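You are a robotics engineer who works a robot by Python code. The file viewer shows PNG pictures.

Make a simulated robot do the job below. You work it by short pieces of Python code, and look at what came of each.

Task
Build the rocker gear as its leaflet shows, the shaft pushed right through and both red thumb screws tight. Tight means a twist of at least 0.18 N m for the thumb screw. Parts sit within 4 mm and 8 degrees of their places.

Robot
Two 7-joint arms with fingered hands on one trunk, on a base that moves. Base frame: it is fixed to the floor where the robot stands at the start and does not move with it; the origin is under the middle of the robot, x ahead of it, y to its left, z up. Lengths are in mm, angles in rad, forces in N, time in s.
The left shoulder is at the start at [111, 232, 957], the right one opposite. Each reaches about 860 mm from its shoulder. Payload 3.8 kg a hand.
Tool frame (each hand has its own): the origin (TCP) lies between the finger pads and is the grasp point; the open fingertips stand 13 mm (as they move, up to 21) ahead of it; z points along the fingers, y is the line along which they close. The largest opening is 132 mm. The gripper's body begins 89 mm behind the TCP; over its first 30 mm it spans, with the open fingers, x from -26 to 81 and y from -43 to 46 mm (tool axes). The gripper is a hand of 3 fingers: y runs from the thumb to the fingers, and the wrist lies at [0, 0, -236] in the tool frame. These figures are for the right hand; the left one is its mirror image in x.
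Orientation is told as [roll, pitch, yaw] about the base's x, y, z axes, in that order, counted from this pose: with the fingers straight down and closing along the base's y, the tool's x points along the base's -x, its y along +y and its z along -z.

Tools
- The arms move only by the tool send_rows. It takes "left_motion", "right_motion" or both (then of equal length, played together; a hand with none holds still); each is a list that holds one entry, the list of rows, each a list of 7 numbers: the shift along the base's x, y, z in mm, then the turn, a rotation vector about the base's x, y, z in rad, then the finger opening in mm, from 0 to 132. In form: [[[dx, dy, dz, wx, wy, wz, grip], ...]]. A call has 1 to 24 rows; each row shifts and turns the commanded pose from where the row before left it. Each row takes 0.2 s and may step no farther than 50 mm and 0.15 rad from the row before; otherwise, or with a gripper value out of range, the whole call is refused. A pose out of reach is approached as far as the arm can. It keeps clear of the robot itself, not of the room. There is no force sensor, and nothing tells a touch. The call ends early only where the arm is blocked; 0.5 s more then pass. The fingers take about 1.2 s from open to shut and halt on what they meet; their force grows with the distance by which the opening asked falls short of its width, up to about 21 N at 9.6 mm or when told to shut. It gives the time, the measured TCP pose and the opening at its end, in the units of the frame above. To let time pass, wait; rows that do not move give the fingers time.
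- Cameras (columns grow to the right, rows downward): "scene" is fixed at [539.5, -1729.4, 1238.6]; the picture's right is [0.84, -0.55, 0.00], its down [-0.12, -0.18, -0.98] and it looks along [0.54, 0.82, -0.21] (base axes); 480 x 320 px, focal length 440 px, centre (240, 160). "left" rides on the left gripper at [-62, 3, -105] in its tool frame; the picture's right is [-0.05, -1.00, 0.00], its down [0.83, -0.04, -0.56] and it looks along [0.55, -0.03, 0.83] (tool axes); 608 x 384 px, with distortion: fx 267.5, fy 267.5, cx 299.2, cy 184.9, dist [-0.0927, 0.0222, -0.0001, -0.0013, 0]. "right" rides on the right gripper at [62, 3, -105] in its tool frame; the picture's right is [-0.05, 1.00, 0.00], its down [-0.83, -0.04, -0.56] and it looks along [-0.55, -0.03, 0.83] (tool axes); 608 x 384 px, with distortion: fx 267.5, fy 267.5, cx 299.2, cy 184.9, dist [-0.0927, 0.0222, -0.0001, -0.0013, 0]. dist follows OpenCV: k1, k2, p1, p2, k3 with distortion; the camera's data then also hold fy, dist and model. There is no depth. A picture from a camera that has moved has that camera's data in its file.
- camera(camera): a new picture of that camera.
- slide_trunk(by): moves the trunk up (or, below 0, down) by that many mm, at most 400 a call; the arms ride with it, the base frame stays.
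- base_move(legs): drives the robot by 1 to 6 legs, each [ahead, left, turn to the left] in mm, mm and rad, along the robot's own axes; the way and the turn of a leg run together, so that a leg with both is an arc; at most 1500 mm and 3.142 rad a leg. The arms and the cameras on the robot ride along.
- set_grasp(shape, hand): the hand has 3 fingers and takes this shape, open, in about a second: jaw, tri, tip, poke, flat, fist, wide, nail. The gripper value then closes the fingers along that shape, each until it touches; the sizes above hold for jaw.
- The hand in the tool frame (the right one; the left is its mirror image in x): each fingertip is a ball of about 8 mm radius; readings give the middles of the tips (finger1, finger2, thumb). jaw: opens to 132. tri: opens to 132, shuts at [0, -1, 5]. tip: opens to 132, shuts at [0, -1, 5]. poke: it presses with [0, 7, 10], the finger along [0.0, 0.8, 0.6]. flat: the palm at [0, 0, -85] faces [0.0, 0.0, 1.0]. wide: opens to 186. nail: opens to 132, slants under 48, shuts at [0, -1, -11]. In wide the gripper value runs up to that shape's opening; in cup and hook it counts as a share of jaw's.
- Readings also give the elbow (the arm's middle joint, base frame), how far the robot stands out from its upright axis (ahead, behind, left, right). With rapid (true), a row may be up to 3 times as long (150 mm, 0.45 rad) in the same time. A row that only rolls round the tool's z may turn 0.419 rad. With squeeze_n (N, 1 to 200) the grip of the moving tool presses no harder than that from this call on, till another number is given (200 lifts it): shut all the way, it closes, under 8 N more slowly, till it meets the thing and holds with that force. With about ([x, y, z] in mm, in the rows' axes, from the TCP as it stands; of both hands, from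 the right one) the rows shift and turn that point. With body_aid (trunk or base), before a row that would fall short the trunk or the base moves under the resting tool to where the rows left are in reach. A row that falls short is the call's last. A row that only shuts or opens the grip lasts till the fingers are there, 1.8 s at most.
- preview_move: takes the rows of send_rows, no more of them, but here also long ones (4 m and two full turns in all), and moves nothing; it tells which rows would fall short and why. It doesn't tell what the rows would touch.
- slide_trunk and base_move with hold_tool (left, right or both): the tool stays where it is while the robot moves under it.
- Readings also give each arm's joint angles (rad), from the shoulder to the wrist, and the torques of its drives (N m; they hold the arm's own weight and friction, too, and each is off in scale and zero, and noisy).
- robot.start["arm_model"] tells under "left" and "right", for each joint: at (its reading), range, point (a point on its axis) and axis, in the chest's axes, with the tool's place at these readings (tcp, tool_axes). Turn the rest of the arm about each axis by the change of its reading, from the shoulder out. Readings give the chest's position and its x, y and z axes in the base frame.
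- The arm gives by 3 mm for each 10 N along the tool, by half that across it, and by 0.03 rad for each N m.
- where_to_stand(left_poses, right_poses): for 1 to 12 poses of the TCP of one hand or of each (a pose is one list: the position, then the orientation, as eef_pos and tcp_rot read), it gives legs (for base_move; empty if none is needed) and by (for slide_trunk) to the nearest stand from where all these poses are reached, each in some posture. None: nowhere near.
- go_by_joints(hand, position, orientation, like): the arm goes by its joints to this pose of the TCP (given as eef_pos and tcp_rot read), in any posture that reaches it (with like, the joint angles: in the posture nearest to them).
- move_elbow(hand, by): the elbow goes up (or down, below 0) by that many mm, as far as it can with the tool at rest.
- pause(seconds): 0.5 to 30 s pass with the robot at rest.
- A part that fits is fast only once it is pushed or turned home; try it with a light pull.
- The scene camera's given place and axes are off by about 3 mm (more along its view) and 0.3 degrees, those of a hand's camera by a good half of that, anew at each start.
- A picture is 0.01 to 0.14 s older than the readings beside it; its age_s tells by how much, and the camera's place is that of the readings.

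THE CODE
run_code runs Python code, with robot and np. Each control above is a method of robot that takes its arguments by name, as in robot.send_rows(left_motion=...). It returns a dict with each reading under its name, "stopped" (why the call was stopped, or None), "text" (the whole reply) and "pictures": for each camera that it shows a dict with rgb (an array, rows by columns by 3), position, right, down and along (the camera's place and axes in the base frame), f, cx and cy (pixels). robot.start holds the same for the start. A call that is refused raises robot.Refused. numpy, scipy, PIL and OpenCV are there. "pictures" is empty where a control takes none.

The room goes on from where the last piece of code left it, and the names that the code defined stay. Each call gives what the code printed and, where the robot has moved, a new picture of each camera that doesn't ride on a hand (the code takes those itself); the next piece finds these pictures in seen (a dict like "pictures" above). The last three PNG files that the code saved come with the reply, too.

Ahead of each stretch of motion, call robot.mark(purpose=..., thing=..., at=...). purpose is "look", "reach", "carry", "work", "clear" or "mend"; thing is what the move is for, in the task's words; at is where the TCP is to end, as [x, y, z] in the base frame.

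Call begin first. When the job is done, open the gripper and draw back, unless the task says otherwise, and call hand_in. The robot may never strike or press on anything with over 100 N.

Request:
begin()

```text
The code runs in /workdir/runs/start0.
time: 0.0
left_eef_pos: [433.0, 75.7, 1024.7]
left_tcp_rot: [-0.002, -0.001, 0.0]
left_width: 132.0
left_shape: jaw
left_fingertips: [[-11.7, 74.4, 4.6], [12.0, 74.2, 5.7], [0.5, -75.9, 3.6]]
left_joint angles: [2.649, 0.977, -1.11, 1.628, -0.998, 2.011, -0.14]
left_joint torques: [17.28, 1.85, 3.94, -1.42, -0.09, 0.06, 0.06]
left_elbow: [372.7, 332.0, 1119.9]
right_eef_pos: [435.1, -273.8, 1094.0]
right_tcp_rot: [0.001, 0.0, 0.0]
right_width: 132.2
right_shape: jaw
right_fingertips: [[11.7, 74.0, 5.1], [-12.3, 74.2, 5.6], [-0.5, -74.9, 3.7]]
right_joint angles: [0.323, 2.553, 0.866, 1.3, 2.416, -2.007, -0.972]
right_joint torques: [7.34, 7.24, 5.51, -2.77, 0.0, -0.02, -0.01]
right_elbow: [209.5, -402.9, 1184.0]
trunk travel left (down, up): [-239.0, 243.0]
robot x, y, heading: [-2.0, -1.5, 0.002]
stands out: [520.0, 299.0, 404.0, 483.0]
chest position: [65.7, 0.8, 945.0]
chest axes: [[0.8097, 0.0, -0.5869], [0.0, 1.0, 0.0], [0.5869, 0.0, 0.8097]]
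at 0 s; pictures: scene
```

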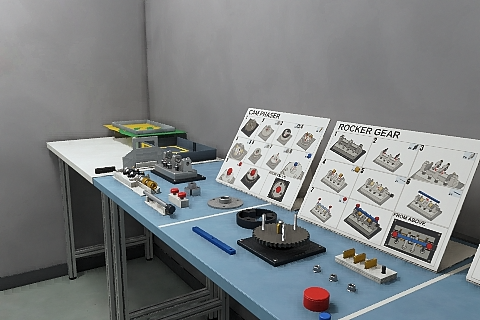

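```python
from PIL import Image
import cv2
print(robot.start.keys())
pics={}
for c in ['scene','left','right']:
    r=robot.camera(camera=c)
    p=r['pictures'][c]; pics[c]=p
    print(c,{k:v for k,v in p.items() if k!='rgb'})
    im=Image.fromarray(p['rgb']); im=im.resize((im.width*3 if c=='scene' else im.width*2,im.height*3 if c=='scene' else im.height*2),Image.LANCZOS); im.save(c+'.png')
print(r['text'])
print(robot.start['arm_model'])
```

```text
dict_keys(['stopped', 'text', 'time', 'left_eef_pos', 'left_tcp_rot', 'left_width', 'left_shape', 'left_fingertips', 'left_joint angles', 'left_joint torques', 'left_elbow', 'right_eef_pos', 'right_tcp_rot', 'right_width', 'right_shape', 'right_fingertips', 'right_joint angles', 'right_joint torques', 'right_elbow', 'trunk travel left (down, up)', 'robot x, y, heading', 'stands out', 'chest position', 'chest axes', 'pictures', 'arm_model'])
scene {'position': array([  539.5, -1729.4,  1238.6]), 'right': array([ 0.8359, -0.5489,  0.    ]), 'down': array([-0.1157, -0.1763, -0.9775]), 'along': array([ 0.5365,  0.8171, -0.2109]), 'f': 439.6, 'cx': 240.0, 'cy': 160.0, 'age_s': 0.107}
left {'position': array([ 495.6,   79.6, 1131. ]), 'right': array([ 0.0526, -0.9986,  0.0015]), 'down': array([-0.8298, -0.0429,  0.5563]), 'along': array([-0.5555, -0.0305, -0.8309]), 'f': 267.5, 'cx': 299.2, 'cy': 184.9, 'fy': 267.5, 'dist': array([-0.0927,  0.0222, -0.0001, -0.0013,  0.    ]), 'model': 'radial', 'age_s': 0.032}
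right {'position': array([ 371.2, -272.3, 1199.8]), 'right': array([ 5.180e-02,  9.986e-01, -1.000e-04]), 'down': array([ 0.8303, -0.043 ,  0.5557]), 'along': array([ 0.5549, -0.0289, -0.8314]), 'f': 267.5, 'cx': 299.2, 'cy': 184.9, 'fy': 267.5, 'dist': array([-0.0927,  0.0222, -0.0001, -0.0013,  0.    ]), 'model': 'radial', 'age_s': 0.033}
taken
{'left': {'at': [2.64976, 0.97704, -1.10951, 1.62769, -0.99798, 2.00992, -0.13893], 'range': [[-1.15192, 2.96706], [-0.40143, 2.56563], [-2.56563, 2.56563], [0.03491, 2.51327], [-2.86234, 2.86234], [-2.00713, 2.00713], [-3.00197, 3.00197]], 'point': [[20.0, 173.9, 0.0], [29.6, 231.6, 36.7], [65.2, 269.8, 118.1], [144.5, 333.2, 321.8], [141.1, 258.1, 387.3], [111.1, 76.7, 471.9], [143.4, 76.7, 427.4]], 'axis': [[0.0, -0.9553, -0.2955], [-0.8815, -0.1395, 0.4511], [-0.368, -0.3955, -0.8415], [0.921, -0.2791, -0.2717], [0.1481, 0.8961, -0.4183], [0.8019, 0.1387, 0.5811], [-0.5868, 0.0006, 0.8097]], 'slides': [False, False, False, False, False, False, False], 'tcp': [249.8, 76.6, 280.5], 'tool_axes': [[-0.8097, -0.0003, -0.5868], [0.0001, 1.0, -0.0006], [0.5868, -0.0006, -0.8097]]}, 'right': {'at': [0.32219, 2.55289, 0.86638, 1.30044, 2.41501, -2.00713, -0.9725], 'range': [[-1.15192, 2.96706], [-0.40143, 2.56563], [-2.56563, 2.56563], [0.03491, 2.51327], [-2.86234, 2.86234], [-2.00713, 2.00713], [-3.00197, 3.00197]], 'point': [[20.0, -173.9, 0.0], [26.5, -242.6, 1.0], [7.2, -297.2, 78.4], [-25.3, -404.4, 276.6], [-0.2, -377.4, 369.3], [72.2, -274.3, 527.6], [104.5, -274.2, 483.1]], 'axis': [[0.0, -0.9553, 0.2955], [-0.9485, -0.0936, -0.3026], [-0.1997, -0.5648, 0.8007], [-0.882, 0.4596, 0.1043], [0.3581, 0.5097, 0.7823], [0.4556, -0.8267, 0.3301], [0.5873, 0.0005, -0.8094]], 'slides': [False, False, False, False, False, False, False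], 'tcp': [211.0, -274.1, 336.3], 'tool_axes': [[-0.8094, 0.0007, -0.5873], [0.0002, 1.0, 0.0008], [0.5873, 0.0005, -0.8094]]}}
at 0 s; pictures: scene.png, left.png, right.png
```

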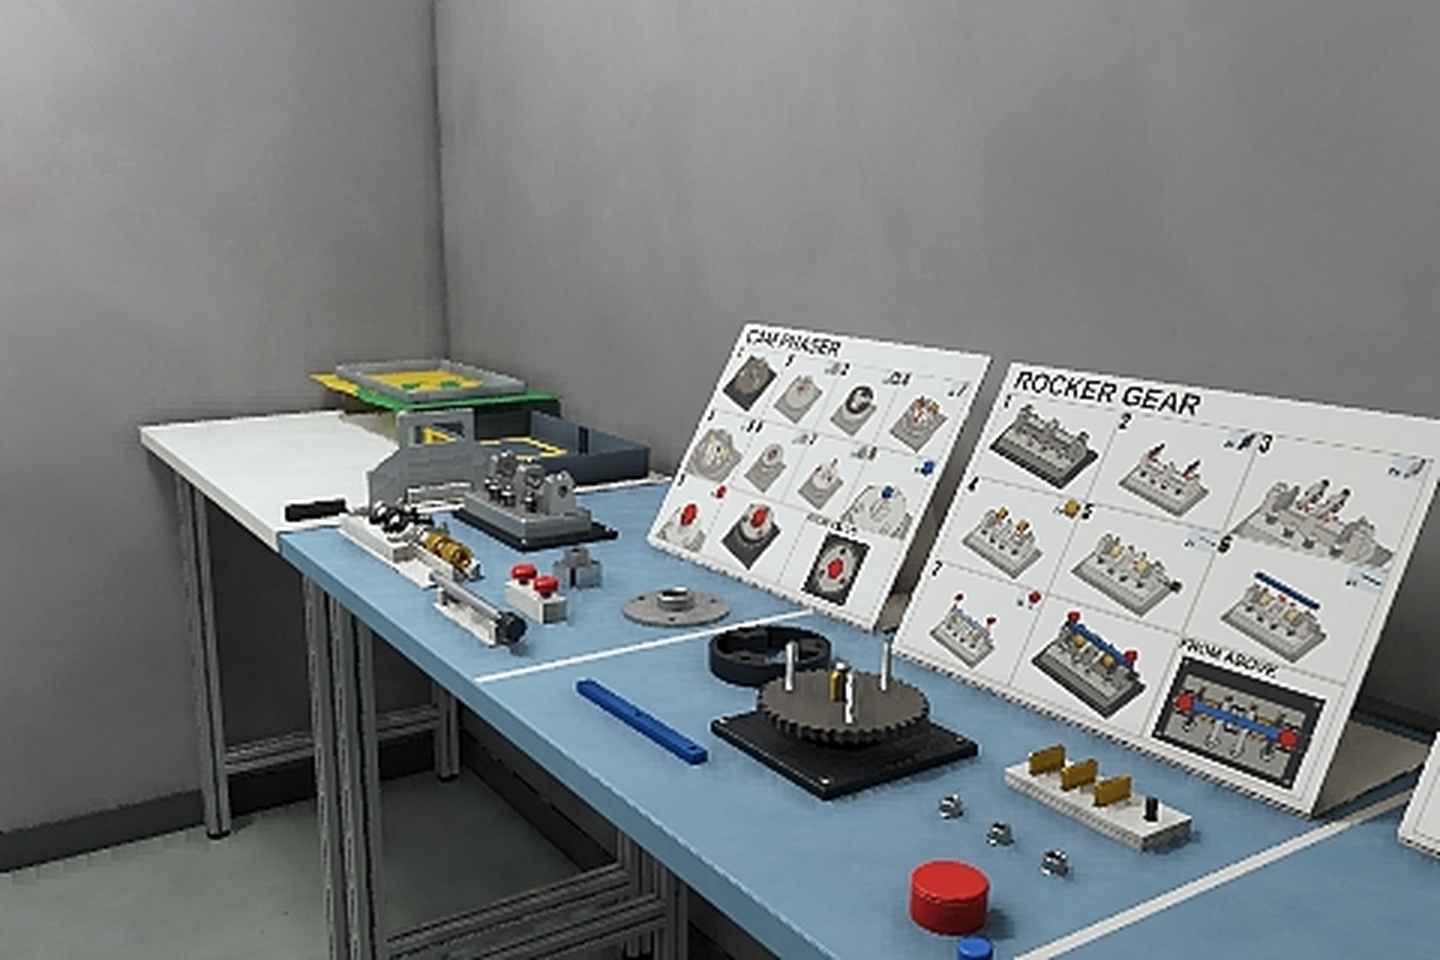

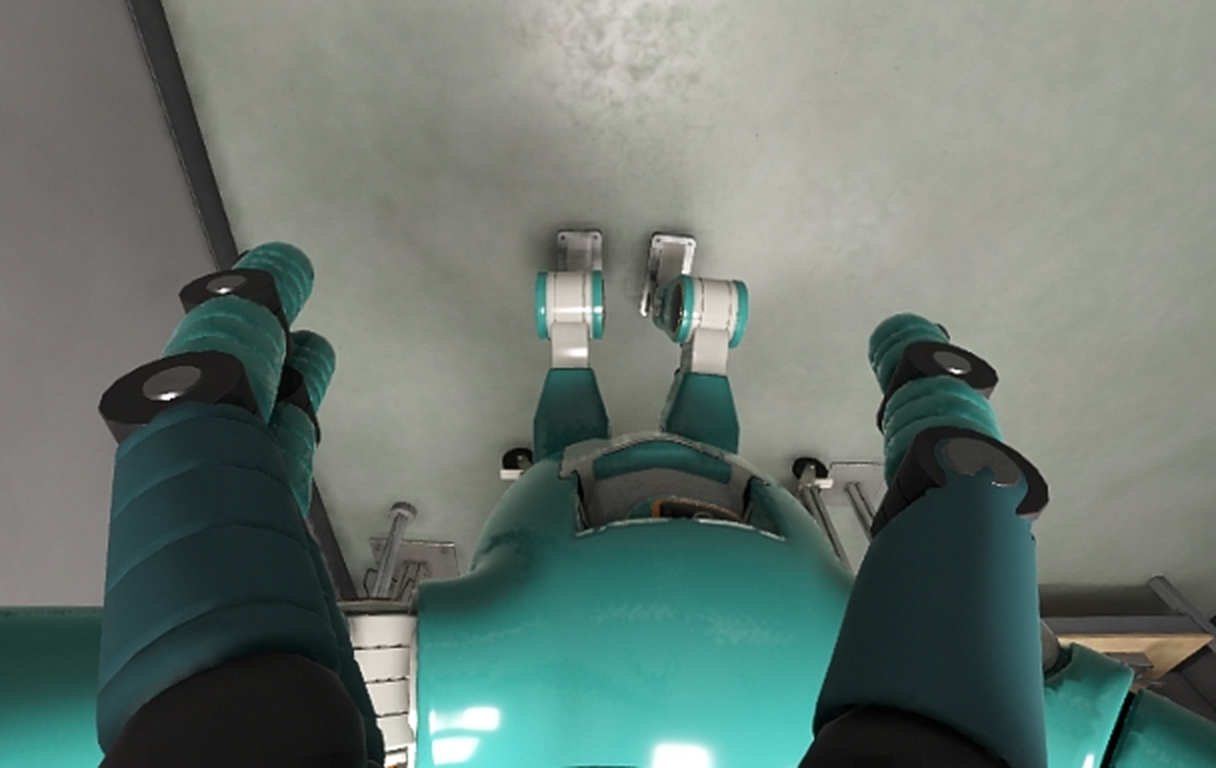

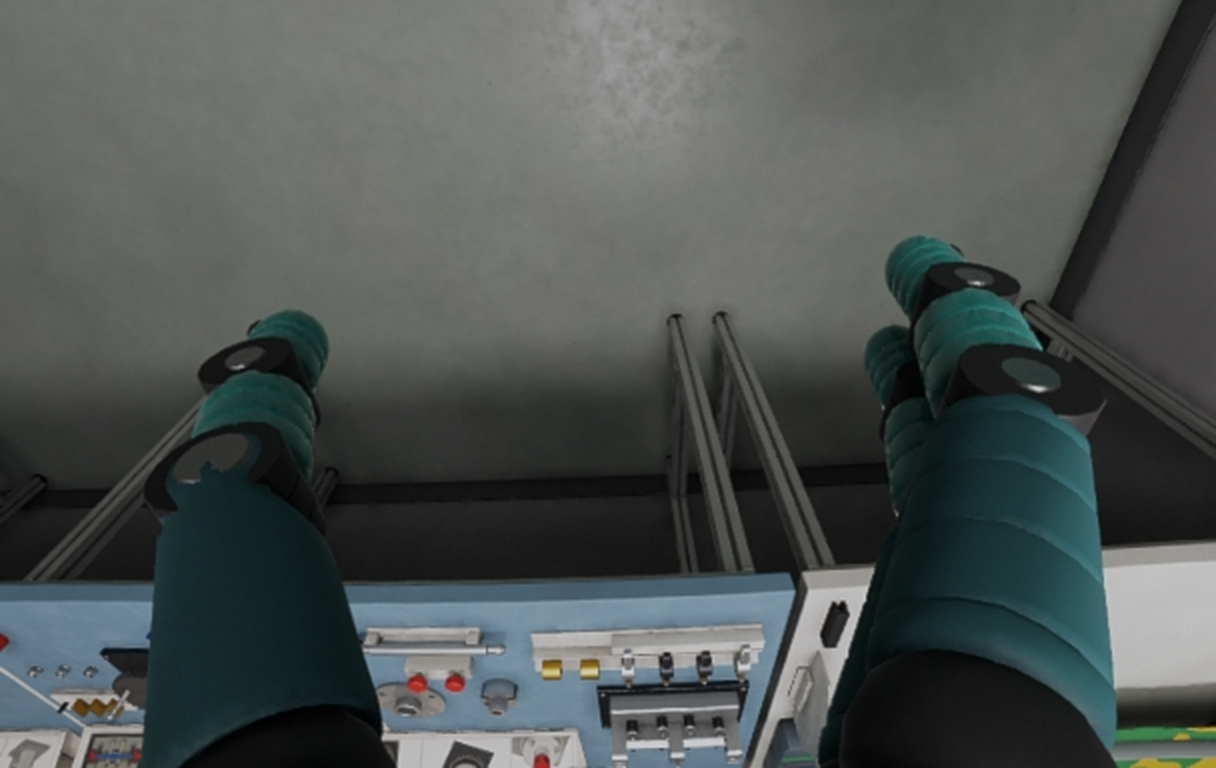

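```python
from scipy.spatial.transform import Rotation as Rot
np.set_printoptions(precision=2,suppress=True,linewidth=160)
def Kof(p): return np.array([[p['f'],0,p['cx']],[0,p.get('fy',p['f']),p['cy']],[0,0,1.]])
def Dof(p): return np.array(p.get('dist',np.zeros(5)),float)
def Rof(p):
    M=np.array([p['right'],p['down'],p['along']],float).T
    u,s,vt=np.linalg.svd(M); return u@vt
def ray(p,u,v):
    n=cv2.undistortPointsIter(np.array([[[u,v]]],float),Kof(p),Dof(p),None,None,(3,50,1e-9))[0,0]
    d=Rof(p)@np.array([n[0],n[1],1]); return np.array(p['position'],float),d/np.linalg.norm(d)
def onz(p,u,v,z):
    o,d=ray(p,u,v); return o+d*(z-o[2])/d[2]
def proj(p,X):
    X=np.atleast_2d(np.array(X,float)); Xc=(X-p['position'])@Rof(p)
    uv,_=cv2.projectPoints(Xc,np.zeros(3),np.zeros(3),Kof(p),Dof(p)); return uv[:,0]
def tri(*obs):
    A=np.zeros((3,3));b=np.zeros(3);rs=[]
    for p,u,v in obs:
        o,d=ray(p,u,v); M=np.eye(3)-np.outer(d,d); A+=M;b+=M@o; rs.append((o,M))
    X=np.linalg.solve(A,b); return X,[round(float(np.linalg.norm(M@(X-o))),1) for o,M in rs]
def crop(p,box,s,name,rot=False,grid=0):
    im=Image.fromarray(p['rgb']).crop(box); im=im.resize((int(im.width*s),int(im.height*s)),Image.BICUBIC)
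    if grid:
        from PIL import ImageDraw
        d=ImageDraw.Draw(im)
        for x in range((box[0]//grid+1)*grid,box[2],grid):
            X=(x+.5-box[0])*s; d.line([(X,0),(X,8)],fill=(255,255,0)); d.text((X+2,8),str(x),fill=(255,255,0))
        for y in range((box[1]//grid+1)*grid,box[3],grid):
            Y=(y+.5-box[1])*s; d.line([(0,Y),(8,Y)],fill=(255,255,0)); d.text((10,Y-5),str(y),fill=(255,255,0))
    if rot: im=im.rotate(180)
    im.save(name)
S=pics['scene'];Rr=pics['right']
crop(S,(290,110,480,280),7,'a.png')
crop(S,(85,125,245,235),8,'b.png',grid=10)
crop(Rr,(160,280,440,384),5,'c.png',grid=10)
print(tri((S,524/3,571/3),(Rr,456/2,683/2)))
print(tri((S,545/3,583/3),(Rr,416/2,683/2)))
print(tri((S,280/3,533/3),(Rr,795/2,588/2)))
print(tri((S,675/3,596/3),(Rr,406/2,706/2)))
```

```text
(array([1099.44, -502.66,  854.46]), [1.1, 1.1])
(array([1097.24, -557.39,  855.51]), [1.2, 1.2])
(array([964.25, -59.64, 816.93]), [1.2, 1.2])
(array([1218.38, -611.12,  834.49]), [0.6, 0.6])
at 0 s; pictures: a.png, b.png, c.png
```

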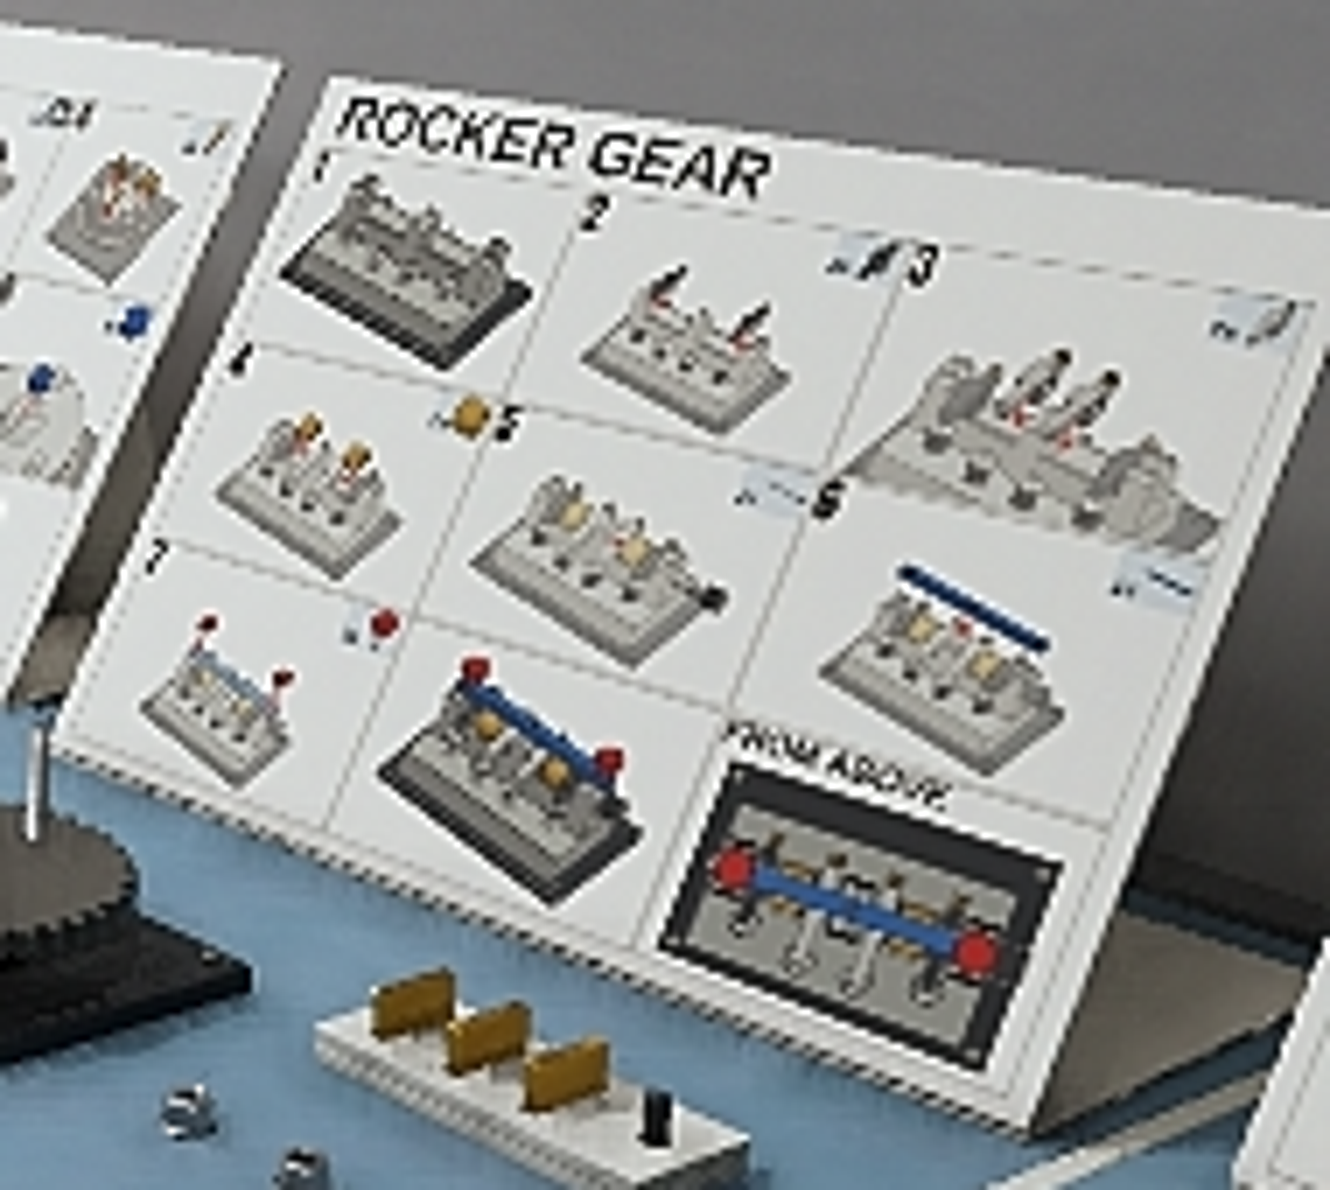

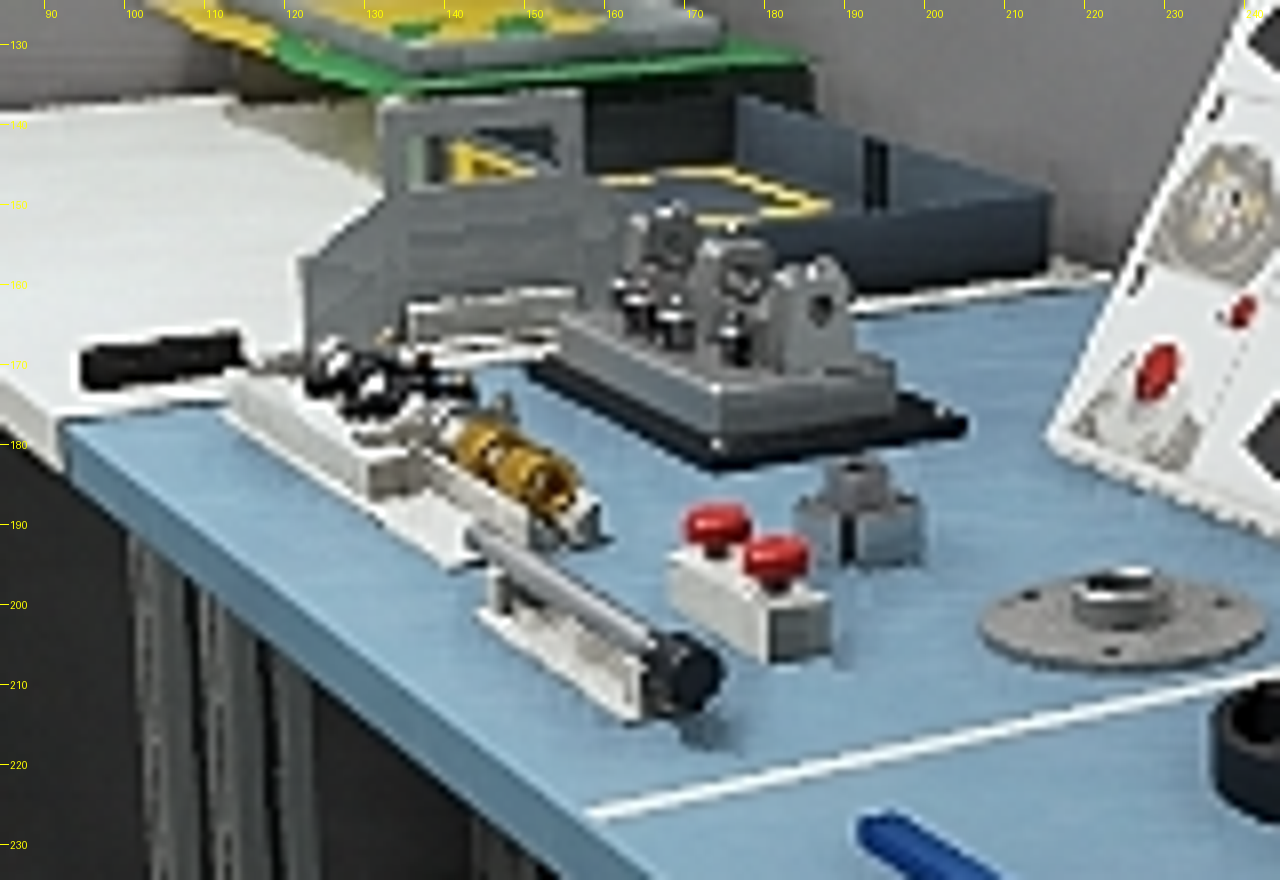

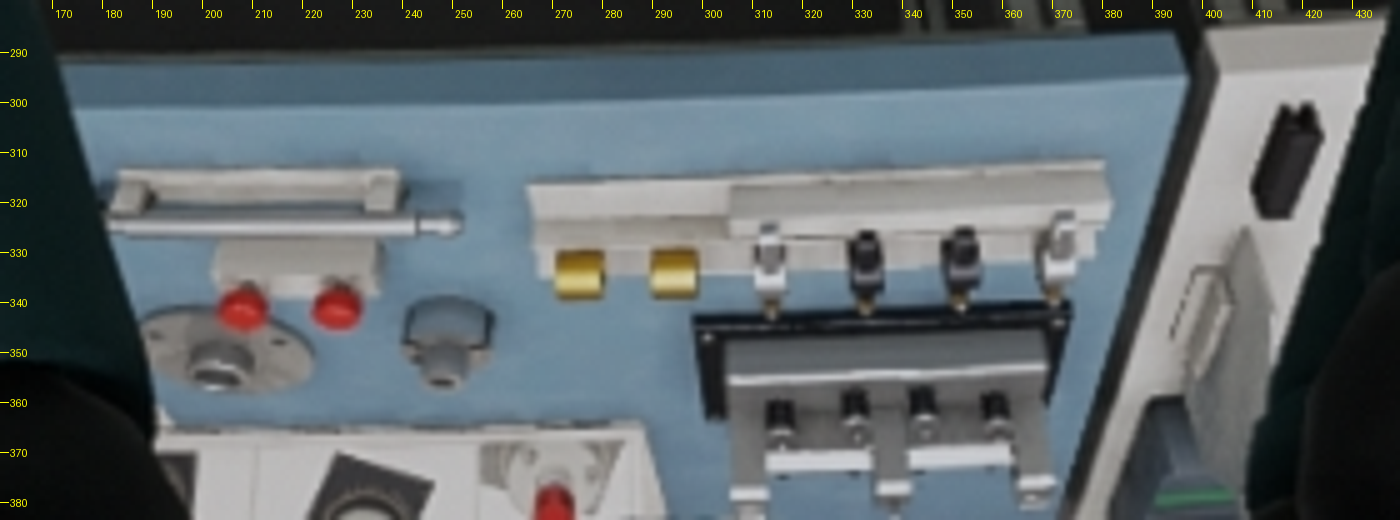

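```python
Z=815
for n,(u,v) in dict(edge1=(280/3,535/3),edge2=(475/3,681/3),edge3=(870/3,958/3),leafL=(895/3,655/3),leafR=(1310/3,817/3),camL=(648/3,542/3),camR=(872/3,630/3),barA=(582/3,697/3),barB=(700/3,764/3),plateFR=(174,183),plateFL=(150.5,171.5),plateBR=(205,179)).items():
    print(n,onz(S,u,v,Z))
for n,(u,v) in dict(e1=(397,294),e2=(180,301),plate1=(298.5,342),plate2=(374,339),rack1=(265,316),rack2=(380,311.5),sh=(183,314),sh2=(239,313)).items():
    print(n,onz(Rr,u,v,Z))
for n,(u,v) in dict(b1=(275.5,334),b2=(294.5,334),r1=(313,333),r2=(333,333),r3=(352,333),r4=(371,333),shtip=(252,324)).items():
    print(n,onz(Rr,u,v,Z+28))
for c in ['left','right']:
    print(robot.start[c+'_joint angles'])
```

```text
edge1 [965.03 -58.2  815.  ]
edge2 [ 967.48 -679.22  815.  ]
edge3 [  981.44 -1211.67   815.  ]
leafL [1325.63 -832.85  815.  ]
leafR [ 1349.54 -1245.26   815.  ]
camL [1340.12 -346.05  815.  ]
camR [1354.57 -764.29  815.  ]
barA [1029.51 -765.9   815.  ]
barB [1041.04 -937.82  815.  ]
plateFR [1194.17 -290.2   815.  ]
plateFL [1190.33  -73.75  815.  ]
plateBR [1317.58 -301.7   815.  ]
e1 [964.91 -60.51 815.  ]
e2 [ 969.05 -608.32  815.  ]
plate1 [1194.56 -316.78  815.  ]
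plate2 [1194.37  -90.14  815.  ]
rack1 [1042.96 -398.2   815.  ]
rack2 [1041.3   -92.83  815.  ]
sh [1030.49 -620.22  815.  ]
sh2 [1026.29 -465.29  815.  ]
b1 [1085.95 -372.69  843.  ]
b2 [1088.21 -321.83  843.  ]
r1 [1085.6  -272.25  843.  ]
r2 [1089.45 -218.84  843.  ]
r3 [1093.85 -167.68  843.  ]
r4 [1098.99 -115.89  843.  ]
shtip [1031.66 -427.54  843.  ]
[2.649, 0.977, -1.11, 1.628, -0.998, 2.011, -0.14]
[0.323, 2.553, 0.866, 1.3, 2.416, -2.007, -0.972]
at 0 s; pictures: none, as the robot has not moved
```

```python
L=pics['left']
for uv in [(290,115),(336,118),(258,228),(405,233),(200,254),(580,290)]:
    print(uv,onz(L,*uv,0))
for uv in [(337,158),(361,157),(515,152),(165,235),(280,250)]:
    print(uv,onz(Rr,*uv,0))
r=robot.where_to_stand(left_poses=[[1090,-115,850,0,0,0],[1090,-370,850,0,0,0],[1255,-120,890,0,0,0],[1255,-280,890,0,0,0],[1255,-200,990,0,0,0]],
  right_poses=[[1035,-850,825,0,0,1.57],[1030,-640,850,0,0,0],[1255,-500,890,0,0,0],[1255,-290,920,0,0,0]])
print(r['text'])
r=robot.where_to_stand(left_poses=[[1090,-115,850,0,0,0],[1090,-370,850,0,0,0],[1255,-120,890,0,0,0],[1255,-280,890,0,0,0],[1255,-200,990,0,0,0]])
print(r['text'])
r=robot.where_to_stand(right_poses=[[1090,-115,850,0,0,0],[1090,-370,850,0,0,0],[1255,-120,890,0,0,0],[1255,-280,890,0,0,0],[1255,-200,990,0,0,0]])
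print(r['text'])
```

```text
(290, 115) [103.14  97.24   0.  ]
(336, 118) [ 100.68 -104.75    0.  ]
(258, 228) [-569.42  258.06    0.  ]
(405, 233) [-570.05 -605.12    0.  ]
(200, 254) [-814.33  632.44    0.  ]
(580, 290) [-1146.96 -2241.68     0.  ]
(337, 158) [1018.12 -114.05    0.  ]
(361, 157) [1018.2     8.11    0.  ]
(515, 152) [1022.64  834.99    0.  ]
(165, 235) [ 1509.94 -1183.6      0.  ]
(280, 250) [1672.91 -464.55    0.  ]
legs: [[750.0, -300.0, 0.0]]
by: 100.0
legs: [[750.0, -300.0, 0.0]]
by: 0.0
legs: [[675.0, 0.0, 0.0], [0.0, 0.0, 0.262]]
by: 100.0
at 0 s; pictures: scene
```

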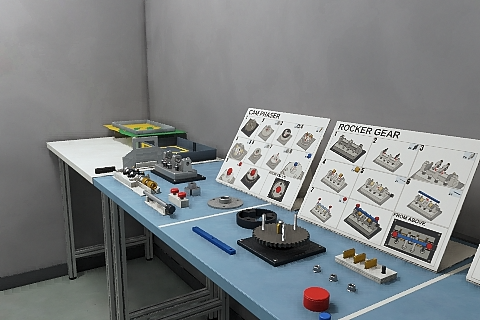

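```python
from scipy.optimize import least_squares
AM=robot.start['arm_model']
R0=np.diag([-1.,1,-1])
def rpy2R(e): return Rot.from_euler('xyz',e).as_matrix()@R0
def R2rpy(R): return Rot.from_matrix(R@R0.T).as_euler('xyz')
def rodr(a,t):
    K=np.array([[0,-a[2],a[1]],[a[2],0,-a[0]],[-a[1],a[0],0]]); return np.eye(3)+np.sin(t)*K+(1-np.cos(t))*K@K
_AM={h:{k:np.array(v,float) for k,v in AM[h].items()} for h in AM}
for h in _AM: _AM[h]['axis']/=np.linalg.norm(_AM[h]['axis'],axis=1)[:,None]
def fk(h,q,ch,full=False):
    m=_AM[h]; R=np.eye(3); t=np.zeros(3); pts=[]; axs=[]
    for i in range(7):
        pts.append(R@m['point'][i]+t); axs.append(R@m['axis'][i])
        Ri=rodr(m['axis'][i],q[i]-m['at'][i]); ti=m['point'][i]-Ri@m['point'][i]
        t=R@ti+t; R=R@Ri
    cp,cR=ch
    P=cp+cR@(R@m['tcp']+t); Rt=cR@R@m['tool_axes'].T
    if full: return P,Rt,np.array(pts)@cR.T+cp,np.array(axs)@cR.T
    return P,Rt
def chest(r): return np.array(r['chest position'],float),np.array(r['chest axes'],float).T
def ik(h,P,R,ch,q0,w=0.0,it=60):
    rg=_AM[h]['range']; q=np.clip(np.array(q0,float),rg[:,0],rg[:,1]); mid=rg.mean(1); half=(rg[:,1]-rg[:,0])/2
    for k in range(it):
        p,r,pts,axs=fk(h,q,ch,True)
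        e=np.r_[(P-p)/300,Rot.from_matrix(R@r.T).as_rotvec()]
        J=np.vstack([np.cross(axs,p-pts).T/300,axs.T])
        Jp=J.T@np.linalg.inv(J@J.T+1e-3*np.eye(6))
        g=-w*((q-mid)/half)**5 if k<it-12 else np.zeros(7)
        dq=Jp@e+(np.eye(7)-Jp@J)@g
        n=np.abs(dq).max()
        if n>0.4: dq*=0.4/n
        q=np.clip(q+dq,rg[:,0],rg[:,1])
    p,r,pts,axs=fk(h,q,ch,True)
    err=np.linalg.norm(P-p)+300*np.linalg.norm(Rot.from_matrix(R@r.T).as_rotvec())
    return q,err,np.minimum(q-rg[:,0],rg[:,1]-q).min(),pts[3]
def iks(h,P,R,ch,n=16,seed=0):
    rs=np.random.RandomState(seed); rg=_AM[h]['range']; out=[]
    for i in range(n):
        s=ik(h,np.array(P,float),R,ch,rg[:,0]+(rg[:,1]-rg[:,0])*(0.1+0.8*rs.rand(7)),w=0.6)
        if s[1]<2 and not any(np.abs(s[0]-o[0]).max()<0.5 for o in out): out.append(s)
    return sorted(out,key=lambda s:-s[2])
ch0=chest(robot.start)
for h in ['left','right']:
    p,r=fk(h,robot.start[h+'_joint angles'],ch0); print(p,R2rpy(r))
ch=(ch0[0]+[700,-300,150],ch0[1])
for h,P,e in [('left',[1255,-200,890],[0,0,0]),('left',[1255,-200,890],[0,0,-1.57]),('left',[1255,-200,890],[0,0,3.14]),('left',[1090,-200,850],[0,0,0]),('right',[1030,-600,850],[0,0,1.57]),('right',[1255,-350,890],[0,0,1.57]),('right',[1255,-350,890],[0,0,-1.57]),('right',[1255,-350,890],[0,0,0])]:
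    print(h,P,e)
    for s in iks(h,P,rpy2R(e),ch): print('   ',s[0],round(s[2],2),s[3])
```

```text
[ 432.63   77.74 1025.08] [ 0.  0. -0.]
[ 433.8  -273.15 1093.74] [ 0. -0. -0.]
left [1255, -200, 890] [0, 0, 0]
    [ 2.24  0.99 -1.48  1.66 -1.41  1.47 -0.42] 0.54 [1107.54   58.95 1151.16]
    [ 2.25  0.99 -1.49  1.66  1.74 -1.47  2.72] 0.28 [1107.33   58.72 1152.86]
left [1255, -200, 890] [0, 0, -1.57]
    [ 2.23  0.99 -1.46  1.66 -1.42  1.48 -1.99] 0.53 [1107.84   59.34 1148.46]
    [ 2.19  0.99 -1.41  1.66  1.7  -1.51  1.16] 0.49 [1108.71   60.51 1139.36]
left [1255, -200, 890] [0, 0, 3.14]
    [ 2.19  0.99 -1.41  1.66  1.7  -1.52 -0.41] 0.49 [1108.7    60.6  1139.18]
    [ 2.31  0.99 -1.59  1.66 -1.36  1.41  2.71] 0.29 [1105.5    55.63 1168.14]
left [1090, -200, 850] [0, 0, 0]
    [ 2.14  1.1  -1.45  2.3  -1.55  1.41  0.11] 0.21 [1092.09   95.36 1133.08]
right [1030, -600, 850] [0, 0, 1.57]
    [-0.19  1.91  0.73  2.48 -1.5   1.29  1.1 ] 0.03 [ 872.66 -840.9  1167.67]
    [-0.13  1.91  0.67  2.49  1.65 -1.29 -2.05] 0.03 [ 872.61 -841.17 1167.06]
right [1255, -350, 890] [0, 0, 1.57]
    [ 2.27  0.86 -1.49  1.58 -1.4   1.47  1.21] 0.54 [1121.64 -616.38 1151.88]
    [ 2.21  0.85 -1.4   1.58  1.69 -1.53 -1.93] 0.48 [1123.35 -618.37 1136.1 ]
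right [1255, -350, 890] [0, 0, -1.57]
    [ 2.26  0.86 -1.48  1.58 -1.41  1.48 -1.94] 0.53 [1121.98 -616.85 1149.02]
    [ 2.22  0.85 -1.42  1.58  1.7  -1.52  1.21] 0.49 [1123.15 -618.22 1138.15]
right [1255, -350, 890] [0, 0, 0]
    [ 2.22  0.85 -1.41  1.58  1.7  -1.52 -0.36] 0.49 [1123.18 -618.23 1137.88]
    [ 2.36  0.86 -1.62  1.58 -1.33  1.39  2.76] 0.24 [1118.41 -611.67 1174.08]
at 0 s; pictures: none, as the robot has not moved
```

```python
robot.mark(purpose="reach",thing="rocker gear bench: working height",at=[433,76,1165])
r=robot.slide_trunk(by=140)
print(r['text'])
o,d=ray(S,337,121); print(o+d*(-825-o[1])/d[1])
```

```text
time: 2.9
left_eef_pos: [433.4, 77.2, 1164.7]
left_tcp_rot: [0.006, -0.002, 0.001]
left_width: 132.0
left_shape: jaw
left_fingertips: [[-11.7, 74.4, 4.6], [12.0, 74.2, 5.7], [0.5, -75.9, 3.6]]
left_joint angles: [2.475, 0.929, -1.115, 1.529, -1.038, 2.012, -0.236]
left_joint torques: [17.76, 3.71, 4.23, -1.71, -0.05, 0.02, 0.06]
left_elbow: [344.5, 325.1, 1263.9]
right_eef_pos: [395.0, -274.8, 1272.3]
right_tcp_rot: [0.003, -0.121, 0.0]
right_width: 132.2
right_shape: jaw
right_fingertips: [[11.7, 74.0, 5.1], [-12.3, 74.2, 5.6], [-0.5, -74.9, 3.7]]
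right_joint angles: [0.222, 2.56, 0.915, 1.262, 2.4, -2.012, -0.988]
right_joint torques: [6.61, 7.42, 5.02, -2.81, -0.07, 0.08, 0.0]
right_elbow: [159.2, -398.9, 1334.3]
trunk travel left (down, up): [-379.0, 103.0]
robot x, y, heading: [-2.0, -1.5, 0.002]
stands out: [520.0, 280.0, 398.0, 479.0]
chest position: [40.1, -0.0, 1078.0]
chest axes: [[0.8961, 0.0, -0.4438], [0.0, 1.0, 0.0], [0.4438, 0.0, 0.8961]]
the right hand was carried 38.0 mm aside
[1468.82 -825.   1080.8 ]
at 3 s; pictures: scene
```

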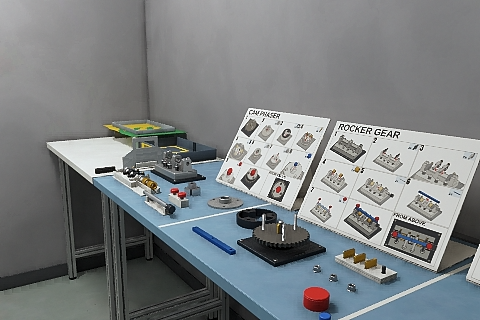

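```python
last=r
ch1=chest(r)
B=np.array([700,-260,0.])
ch=(ch1[0]+B,ch1[1])
qL=[2.24,0.99,-1.48,1.66,-1.41,1.47,-0.42]; qR=[2.22,0.85,-1.41,1.58,1.7,-1.52,-0.36]
def chk(h,P,e,q0=None,c=None):
    s=ik(h,np.array(P,float),rpy2R(e) if len(np.shape(e))==1 else e,ch if c is None else c,(qL if h=='left' else qR) if q0 is None else q0,w=0.6)
    print(h,np.array(P),s[0],'err %.1f margin %.2f'%(s[1],s[2]),s[3]); return s[0]
for P in [[1255,-120,890],[1255,-280,890],[1255,-280,1000],[1090,-115,845],[1090,-370,845]]: chk('left',P,[0,0,0])
for P in [[1030,-640,845],[1035,-850,825],[1255,-200,915],[1255,-200,980],[1255,-520,890],[1098,-557,855]]: chk('right',P,[0,0,1.57])
camT={'right':np.array([62,3,-105.]),'left':np.array([-62,3,-105.])}
# leaflet look
C=np.array([1120,-965,1120.]); T=np.array([1405,-1038,945.])
Rl=rpy2R([0,-0.62,-0.25]); Pl=C-Rl@camT['right']
p=dict(Rr); Rc=Rl@(rpy2R(robot.start['right_tcp_rot']).T@Rof(Rr)); p.update(position=C,right=Rc[:,0],down=Rc[:,1],along=Rc[:,2])
print(proj(p,[[1325,-833,815],[1350,-1245,815],[1469,-825,1081],[1494,-1237,1081],T]))
q=chk('right',Pl,Rl)
```

```text
left [1255 -120  890] [ 2.12  1.01 -1.53  1.58 -1.35  1.45 -0.57] err 0.0 margin 0.56 [1070.73  113.6  1156.04]
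left [1255 -280  890] [ 2.2   0.58 -1.55  1.27 -1.3   1.45 -0.44] err 0.0 margin 0.56 [1103.79  -23.52 1153.99]
left [1255 -280 1000] [ 2.39  0.59 -1.54  1.15 -1.15  1.61 -0.51] err 0.0 margin 0.40 [1085.74  -34.53 1214.  ]
left [1090 -115  845] [ 1.99  1.21 -1.47  2.27 -1.51  1.37 -0.08] err 0.0 margin 0.24 [1036.59  173.75 1137.82]
left [1090 -370  845] [ 2.2   0.41 -1.52  1.68 -1.41  1.35  0.14] err 0.0 margin 0.65 [1102.08  -77.28 1141.33]
right [1030 -640  845] [ 1.36  2.07 -1.11  2.38  1.73 -1.17 -2.43] err 0.0 margin 0.13 [ 802.33 -798.69 1192.84]
right [1035 -850  825] [ 1.82  2.17 -1.8   1.79  1.83 -1.16 -3.  ] err 59.7 margin 0.00 [ 761.75 -804.78 1174.23]
right [1255 -200  915] [ 2.18  0.46 -1.39  1.12  1.75 -1.59 -2.  ] err 0.0 margin 0.42 [1104.1  -458.04 1141.76]
right [1255 -200  980] [ 2.29  0.46 -1.37  1.05  1.82 -1.68 -2.04] err 0.0 margin 0.33 [1095.26 -449.8  1177.26]
right [1255 -520  890] [ 1.94  1.27 -1.37  1.62  1.73 -1.53 -2.36] err 0.0 margin 0.48 [1023.77 -709.49 1134.96]
right [1098 -557  855] [ 1.66  1.67 -1.2   2.26  1.68 -1.4  -2.14] err 0.0 margin 0.25 [ 913.65 -787.83 1138.05]
[[466.48 -37.51]
 [159.35  70.15]
 [501.81 238.05]
 [203.24 261.35]
 [304.94 137.61]]
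right [1227.26 -995.48 1070.57] [ 1.6   1.85 -0.91  0.86  1.79 -1.29 -1.83] err 0.0 margin 0.71 [ 862.95 -798.37 1166.23]
at 3 s; pictures: none, as the robot has not moved
```

```python
qR=[2.2,0.86,-1.45,1.58,-1.4,1.47,1.21]
for P in [[1030,-640,845],[1035,-850,825],[1255,-200,915],[1255,-520,890],[1098,-557,855]]: chk('right',P,[0,0,1.57])
camR={h:rpy2R(robot.start[h+'_tcp_rot']).T@Rof(pics[h]) for h in ['left','right']}
def vcam(h,P,R):
    p=dict(pics[h]); Rc=R@camR[h]; p.update(position=np.array(P)+R@camT[h],right=Rc[:,0],down=Rc[:,1],along=Rc[:,2]); return p
C=np.array([1130,-975,1120.])
Rl=Rot.from_euler('z',-0.22).as_matrix()@Rot.from_euler('y',-1.33).as_matrix()@rpy2R([0,0,np.pi]); Pl=C-Rl@camT['right']
print(Rl,R2rpy(Rl))
print(proj(vcam('right',Pl,Rl),[[1325,-833,815],[1350,-1245,815],[1469,-825,1081],[1494,-1237,1081],T]))
q=chk('right',Pl,Rl)
for s in iks('right',Pl,Rl,ch): print(s)
q0=np.array(last['right_joint angles'])
for t in np.linspace(0,1,9): print(fk('right',q0+(q-q0)*t,ch1)[0])
```

```text
right [1030 -640  845] [ 1.16  2.09 -0.93  2.38 -1.38  1.13  0.71] err 0.0 margin 0.14 [ 804.29 -794.41 1202.21]
right [1035 -850  825] [ 1.08  2.18 -1.24  1.79 -1.1   0.98 -0.14] err 0.0 margin 0.39 [ 786.07 -789.1  1215.37]
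right [1255 -200  915] [ 2.27  0.47 -1.55  1.13 -1.25  1.49  1.12] err 0.0 margin 0.51 [1099.06 -454.74 1164.97]
right [1255 -520  890] [ 2.03  1.28 -1.5   1.62 -1.36  1.47  0.77] err 0.0 margin 0.54 [1022.58 -706.41 1151.36]
right [1098 -557  855] [ 1.7   1.68 -1.25  2.26 -1.46  1.39  1.  ] err 0.0 margin 0.25 [ 913.78 -787.1  1141.45]
[[ 0.23 -0.22  0.95]
 [-0.05 -0.98 -0.21]
 [ 0.97 -0.   -0.24]] [-0.    1.33  2.92]
[[170.14 258.65]
 [445.73 181.36]
 [ 69.79  -5.6 ]
 [439.84 -47.42]
 [305.11 109.86]]
right [1215.74 -991.1  1034.75] [ 0.86  2.24 -1.24  1.52 -1.64 -0.48 -0.84] err 0.0 margin 0.32 [ 787.78 -777.33 1236.21]
(array([ 0.39,  1.05,  1.01,  1.5 ,  1.18, -1.  ,  1.23]), np.float64(6.21797073351844e-14), np.float64(1.0101279369922573), array([ 802.07, -787.62,  918.06]))
(array([-0.15,  1.32,  0.9 ,  1.48, -1.58,  0.51, -1.78]), np.float64(5.013528659358885e-13), np.float64(1.003663034878061), array([ 726.81, -821.47, 1020.83]))
(array([ 0.96,  2.23, -1.3 ,  1.52,  1.45,  0.45,  2.31]), np.float64(4.1818898052298526e-13), np.float64(0.33093309585699293), array([ 781.16, -780.95, 1230.56]))
(array([ 0.78,  2.25, -1.19,  1.51, -1.61, -0.51, -0.85]), np.float64(4.707351438845088e-13), np.float64(0.3118329893809859), array([ 793.31, -774.34, 1240.41]))
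(array([ 1.87,  0.83,  1.85,  1.52, -0.22, -1.72,  0.  ]), np.float64(5.036013709067189e-13), np.float64(0.28915168686671633), array([1069.64, -652.42, 1080.63]))
[ 395.58 -274.02 1272.32]
[ 469.82 -424.29 1274.19]
[ 482.76 -577.23 1318.04]
[ 464.69 -680.94 1384.65]
[ 460.44 -721.58 1437.25]
[ 491.06 -720.77 1435.71]
[ 537.58 -711.15 1356.76]
[ 556.99 -713.53 1209.64]
[ 515.74 -731.1  1034.75]
at 3 s; pictures: none, as the robot has not moved
```

```python
C=np.array([1095,-1000,1130.])
Rl=Rot.from_euler('z',-0.12).as_matrix()@Rot.from_euler('y',-1.42).as_matrix()@rpy2R([0,0,np.pi]); Pl=C-Rl@camT['right']
print(proj(vcam('right',Pl,Rl),[[1325,-833,815],[1350,-1245,815],[1469,-825,1081],[1494,-1237,1081],T]))
q=chk('right',Pl,Rl,[-0.15,1.32,0.9,1.48,-1.58,0.51,-1.78])
for t in np.linspace(0,1,9): print(fk('right',q0+(q-q0)*t,ch1)[0])
```

```text
[[174.01 255.07]
 [441.37 205.48]
 [116.16  25.01]
 [436.    -4.32]
 [305.21 129.29]]
right [ 1189.17 -1008.33  1052.93] [ 0.09  1.18  1.03  1.37 -1.44  0.77 -2.18] err 0.0 margin 0.82 [ 744.41 -809.65  965.97]
[ 395.58 -274.02 1272.32]
[ 506.96 -381.48 1294.63]
[ 567.17 -512.16 1348.59]
[ 568.38 -626.05 1408.14]
[ 536.46 -692.83 1445.24]
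[ 509.38 -711.45 1436.37]
[ 506.94 -708.65 1366.14]
[ 513.81 -716.88 1232.41]
[ 489.17 -748.33 1052.93]
at 3 s; pictures: none, as the robot has not moved
```

```python
C=np.array([1085,-990,1120.])
Rl=rpy2R([0,-0.80,-0.2]); Pl=C-Rl@camT['right']
print(proj(vcam('right',Pl,Rl),[[1325,-833,815],[1350,-1245,815],[1469,-825,1081],[1494,-1237,1081],T]))
for qq in [[0.2,1.5,0.6,1.0,1.8,-1.3,-1.0],[1.8,1.6,-1.1,1.0,1.8,-1.3,-1.8],[0.2,2.3,0.6,1.0,1.8,-1.3,-1.0]]:
    q=chk('right',Pl,Rl,qq)
    print(np.array([fk('right',q0+(q-q0)*t,ch1)[0] for t in np.linspace(0,1,6)]).round().tolist())
```

```text
[[489.77 -77.81]
 [162.87  21.87]
 [487.15 194.97]
 [214.31 213.72]
 [315.91  97.94]]
right [ 1200.56 -1016.49  1091.32] [ 0.33  1.72  0.68  0.92  1.6  -1.31 -1.91] err 0.0 margin 0.70 [ 826.18 -815.78 1121.1 ]
[[396.0, -274.0, 1272.0], [446.0, -355.0, 1277.0], [484.0, -453.0, 1266.0], [506.0, -560.0, 1233.0], [511.0, -664.0, 1174.0], [501.0, -756.0, 1091.0]]
right [ 1200.56 -1016.49  1091.32] [ 1.91  2.03 -1.36  0.99  2.05 -1.07 -1.98] err 0.0 margin 0.54 [ 807.73 -803.86 1178.23]
[[396.0, -274.0, 1272.0], [420.0, -390.0, 1298.0], [429.0, -521.0, 1290.0], [439.0, -636.0, 1239.0], [463.0, -715.0, 1162.0], [501.0, -756.0, 1091.0]]
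right [ 1200.56 -1016.49  1091.32] [ 0.34  1.72  0.67  0.92  1.59 -1.31 -1.9 ] err 0.0 margin 0.69 [ 826.75 -815.85 1120.13]
[[396.0, -274.0, 1272.0], [445.0, -356.0, 1277.0], [483.0, -454.0, 1266.0], [505.0, -561.0, 1234.0], [511.0, -665.0, 1175.0], [501.0, -756.0, 1091.0]]
at 3 s; pictures: none, as the robot has not moved
```

```python
Rl=rpy2R([0,-0.62,-0.2]); C=np.array([1090,-990,1115.]); Pl=C-Rl@camT['right']
print(proj(vcam('right',Pl,Rl),[[1325,-833,815],[1350,-1245,815],[1469,-825,1081],[1494,-1237,1081],T]))
q=chk('right',Pl,Rl,[0.2,1.5,0.6,1.0,1.8,-1.3,-1.0])
robot.mark(purpose="look",thing="rocker gear leaflet",at=list(map(float,Pl-B)))
r=robot.go_by_joints(hand='right',position=list(map(float,Pl-B)),orientation=[0,-0.62,-0.2],like=list(map(float,q)))
print(r['text'])
if not r['stopped']:
    robot.mark(purpose="reach",thing="rocker gear bench",at=list(map(float,Pl)))
    r=robot.base_move(legs=[[700,-260,0]])
    print(r['text'])
last=r
def snap(c,name=None,s=2,rot=False):
    p=robot.camera(camera=c)['pictures'][c]
    if name:
        im=Image.fromarray(p['rgb']); im=im.resize((int(im.width*s),int(im.height*s)),Image.BICUBIC)
        if rot: im=im.rotate(180)
        im.save(name)
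    return p
R1=snap('right','r.png',2.5,True); L1=snap('left','l.png')
```

```text
[[471.57  -3.93]
 [173.05  78.05]
 [495.91 246.01]
 [211.93 265.15]
 [317.26 149.59]]
right [ 1198.65 -1015.09  1065.57] [ 0.93  1.78 -0.03  0.77  1.64 -1.42 -1.96] err 0.0 margin 0.59 [ 858.16 -805.38 1140.58]
time: 5.1
left_eef_pos: [432.5, 76.0, 1166.8]
left_tcp_rot: [0.006, -0.002, 0.001]
left_width: 132.0
left_shape: jaw
left_fingertips: [[-11.7, 74.4, 4.6], [12.0, 74.2, 5.7], [0.5, -75.9, 3.6]]
left_joint angles: [2.485, 0.925, -1.114, 1.518, -1.038, 2.019, -0.236]
left_joint torques: [16.82, 2.84, 3.34, -1.54, -0.14, 0.1, 0.08]
left_elbow: [345.9, 323.9, 1260.6]
right_eef_pos: [498.4, -756.3, 1065.9]
right_tcp_rot: [0.001, -0.616, -0.199]
right_width: 132.3
right_shape: jaw
right_fingertips: [[11.7, 74.0, 5.1], [-12.3, 74.2, 5.6], [-0.5, -74.9, 3.7]]
right_joint angles: [0.979, 1.775, -0.045, 0.759, 1.62, -1.438, -1.963]
right_joint torques: [4.64, 21.8, 6.47, 0.95, 0.2, 0.52, -0.03]
right_elbow: [158.2, -546.3, 1136.7]
trunk travel left (down, up): [-379.0, 103.0]
robot x, y, heading: [-2.0, -1.5, 0.002]
stands out: [537.0, 280.0, 397.0, 842.0]
chest position: [40.0, 0.4, 1076.8]
chest axes: [[0.8944, 0.0, -0.4473], [0.0, 1.0, 0.0], [0.4473, 0.0001, 0.8944]]
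time: 9.2
left_eef_pos: [1114.3, -174.4, 1165.9]
left_tcp_rot: [0.003, -0.002, 0.016]
left_width: 132.0
left_shape: jaw
left_fingertips: [[-11.7, 74.4, 4.6], [12.0, 74.2, 5.7], [0.5, -75.9, 3.6]]
left_joint angles: [2.485, 0.925, -1.114, 1.518, -1.038, 2.021, -0.236]
left_joint torques: [17.68, 3.64, 3.77, -1.82, -0.22, -0.12, 0.1]
left_elbow: [1026.0, 72.2, 1260.9]
right_eef_pos: [1192.8, -1003.1, 1067.0]
right_tcp_rot: [0.004, -0.62, -0.186]
right_width: 132.3
right_shape: jaw
right_fingertips: [[11.7, 74.0, 5.1], [-12.3, 74.2, 5.6], [-0.5, -74.9, 3.7]]
right_joint angles: [0.96, 1.778, -0.035, 0.766, 1.628, -1.433, -1.958]
right_joint torques: [4.86, 23.0, 6.75, 1.17, 0.27, 0.72, 0.01]
right_elbow: [850.9, -798.5, 1138.6]
trunk travel left (down, up): [-377.0, 105.0]
robot x, y, heading: [683.5, -257.7, 0.01]
stands out: [536.0, 280.0, 397.0, 841.0]
chest position: [723.7, -257.3, 1076.5]
chest axes: [[0.8946, 0.013, -0.4466], [-0.0147, 0.9999, -0.0004], [0.4466, 0.0069, 0.8947]]
at 9 s; pictures: scene, r.png, l.png
```

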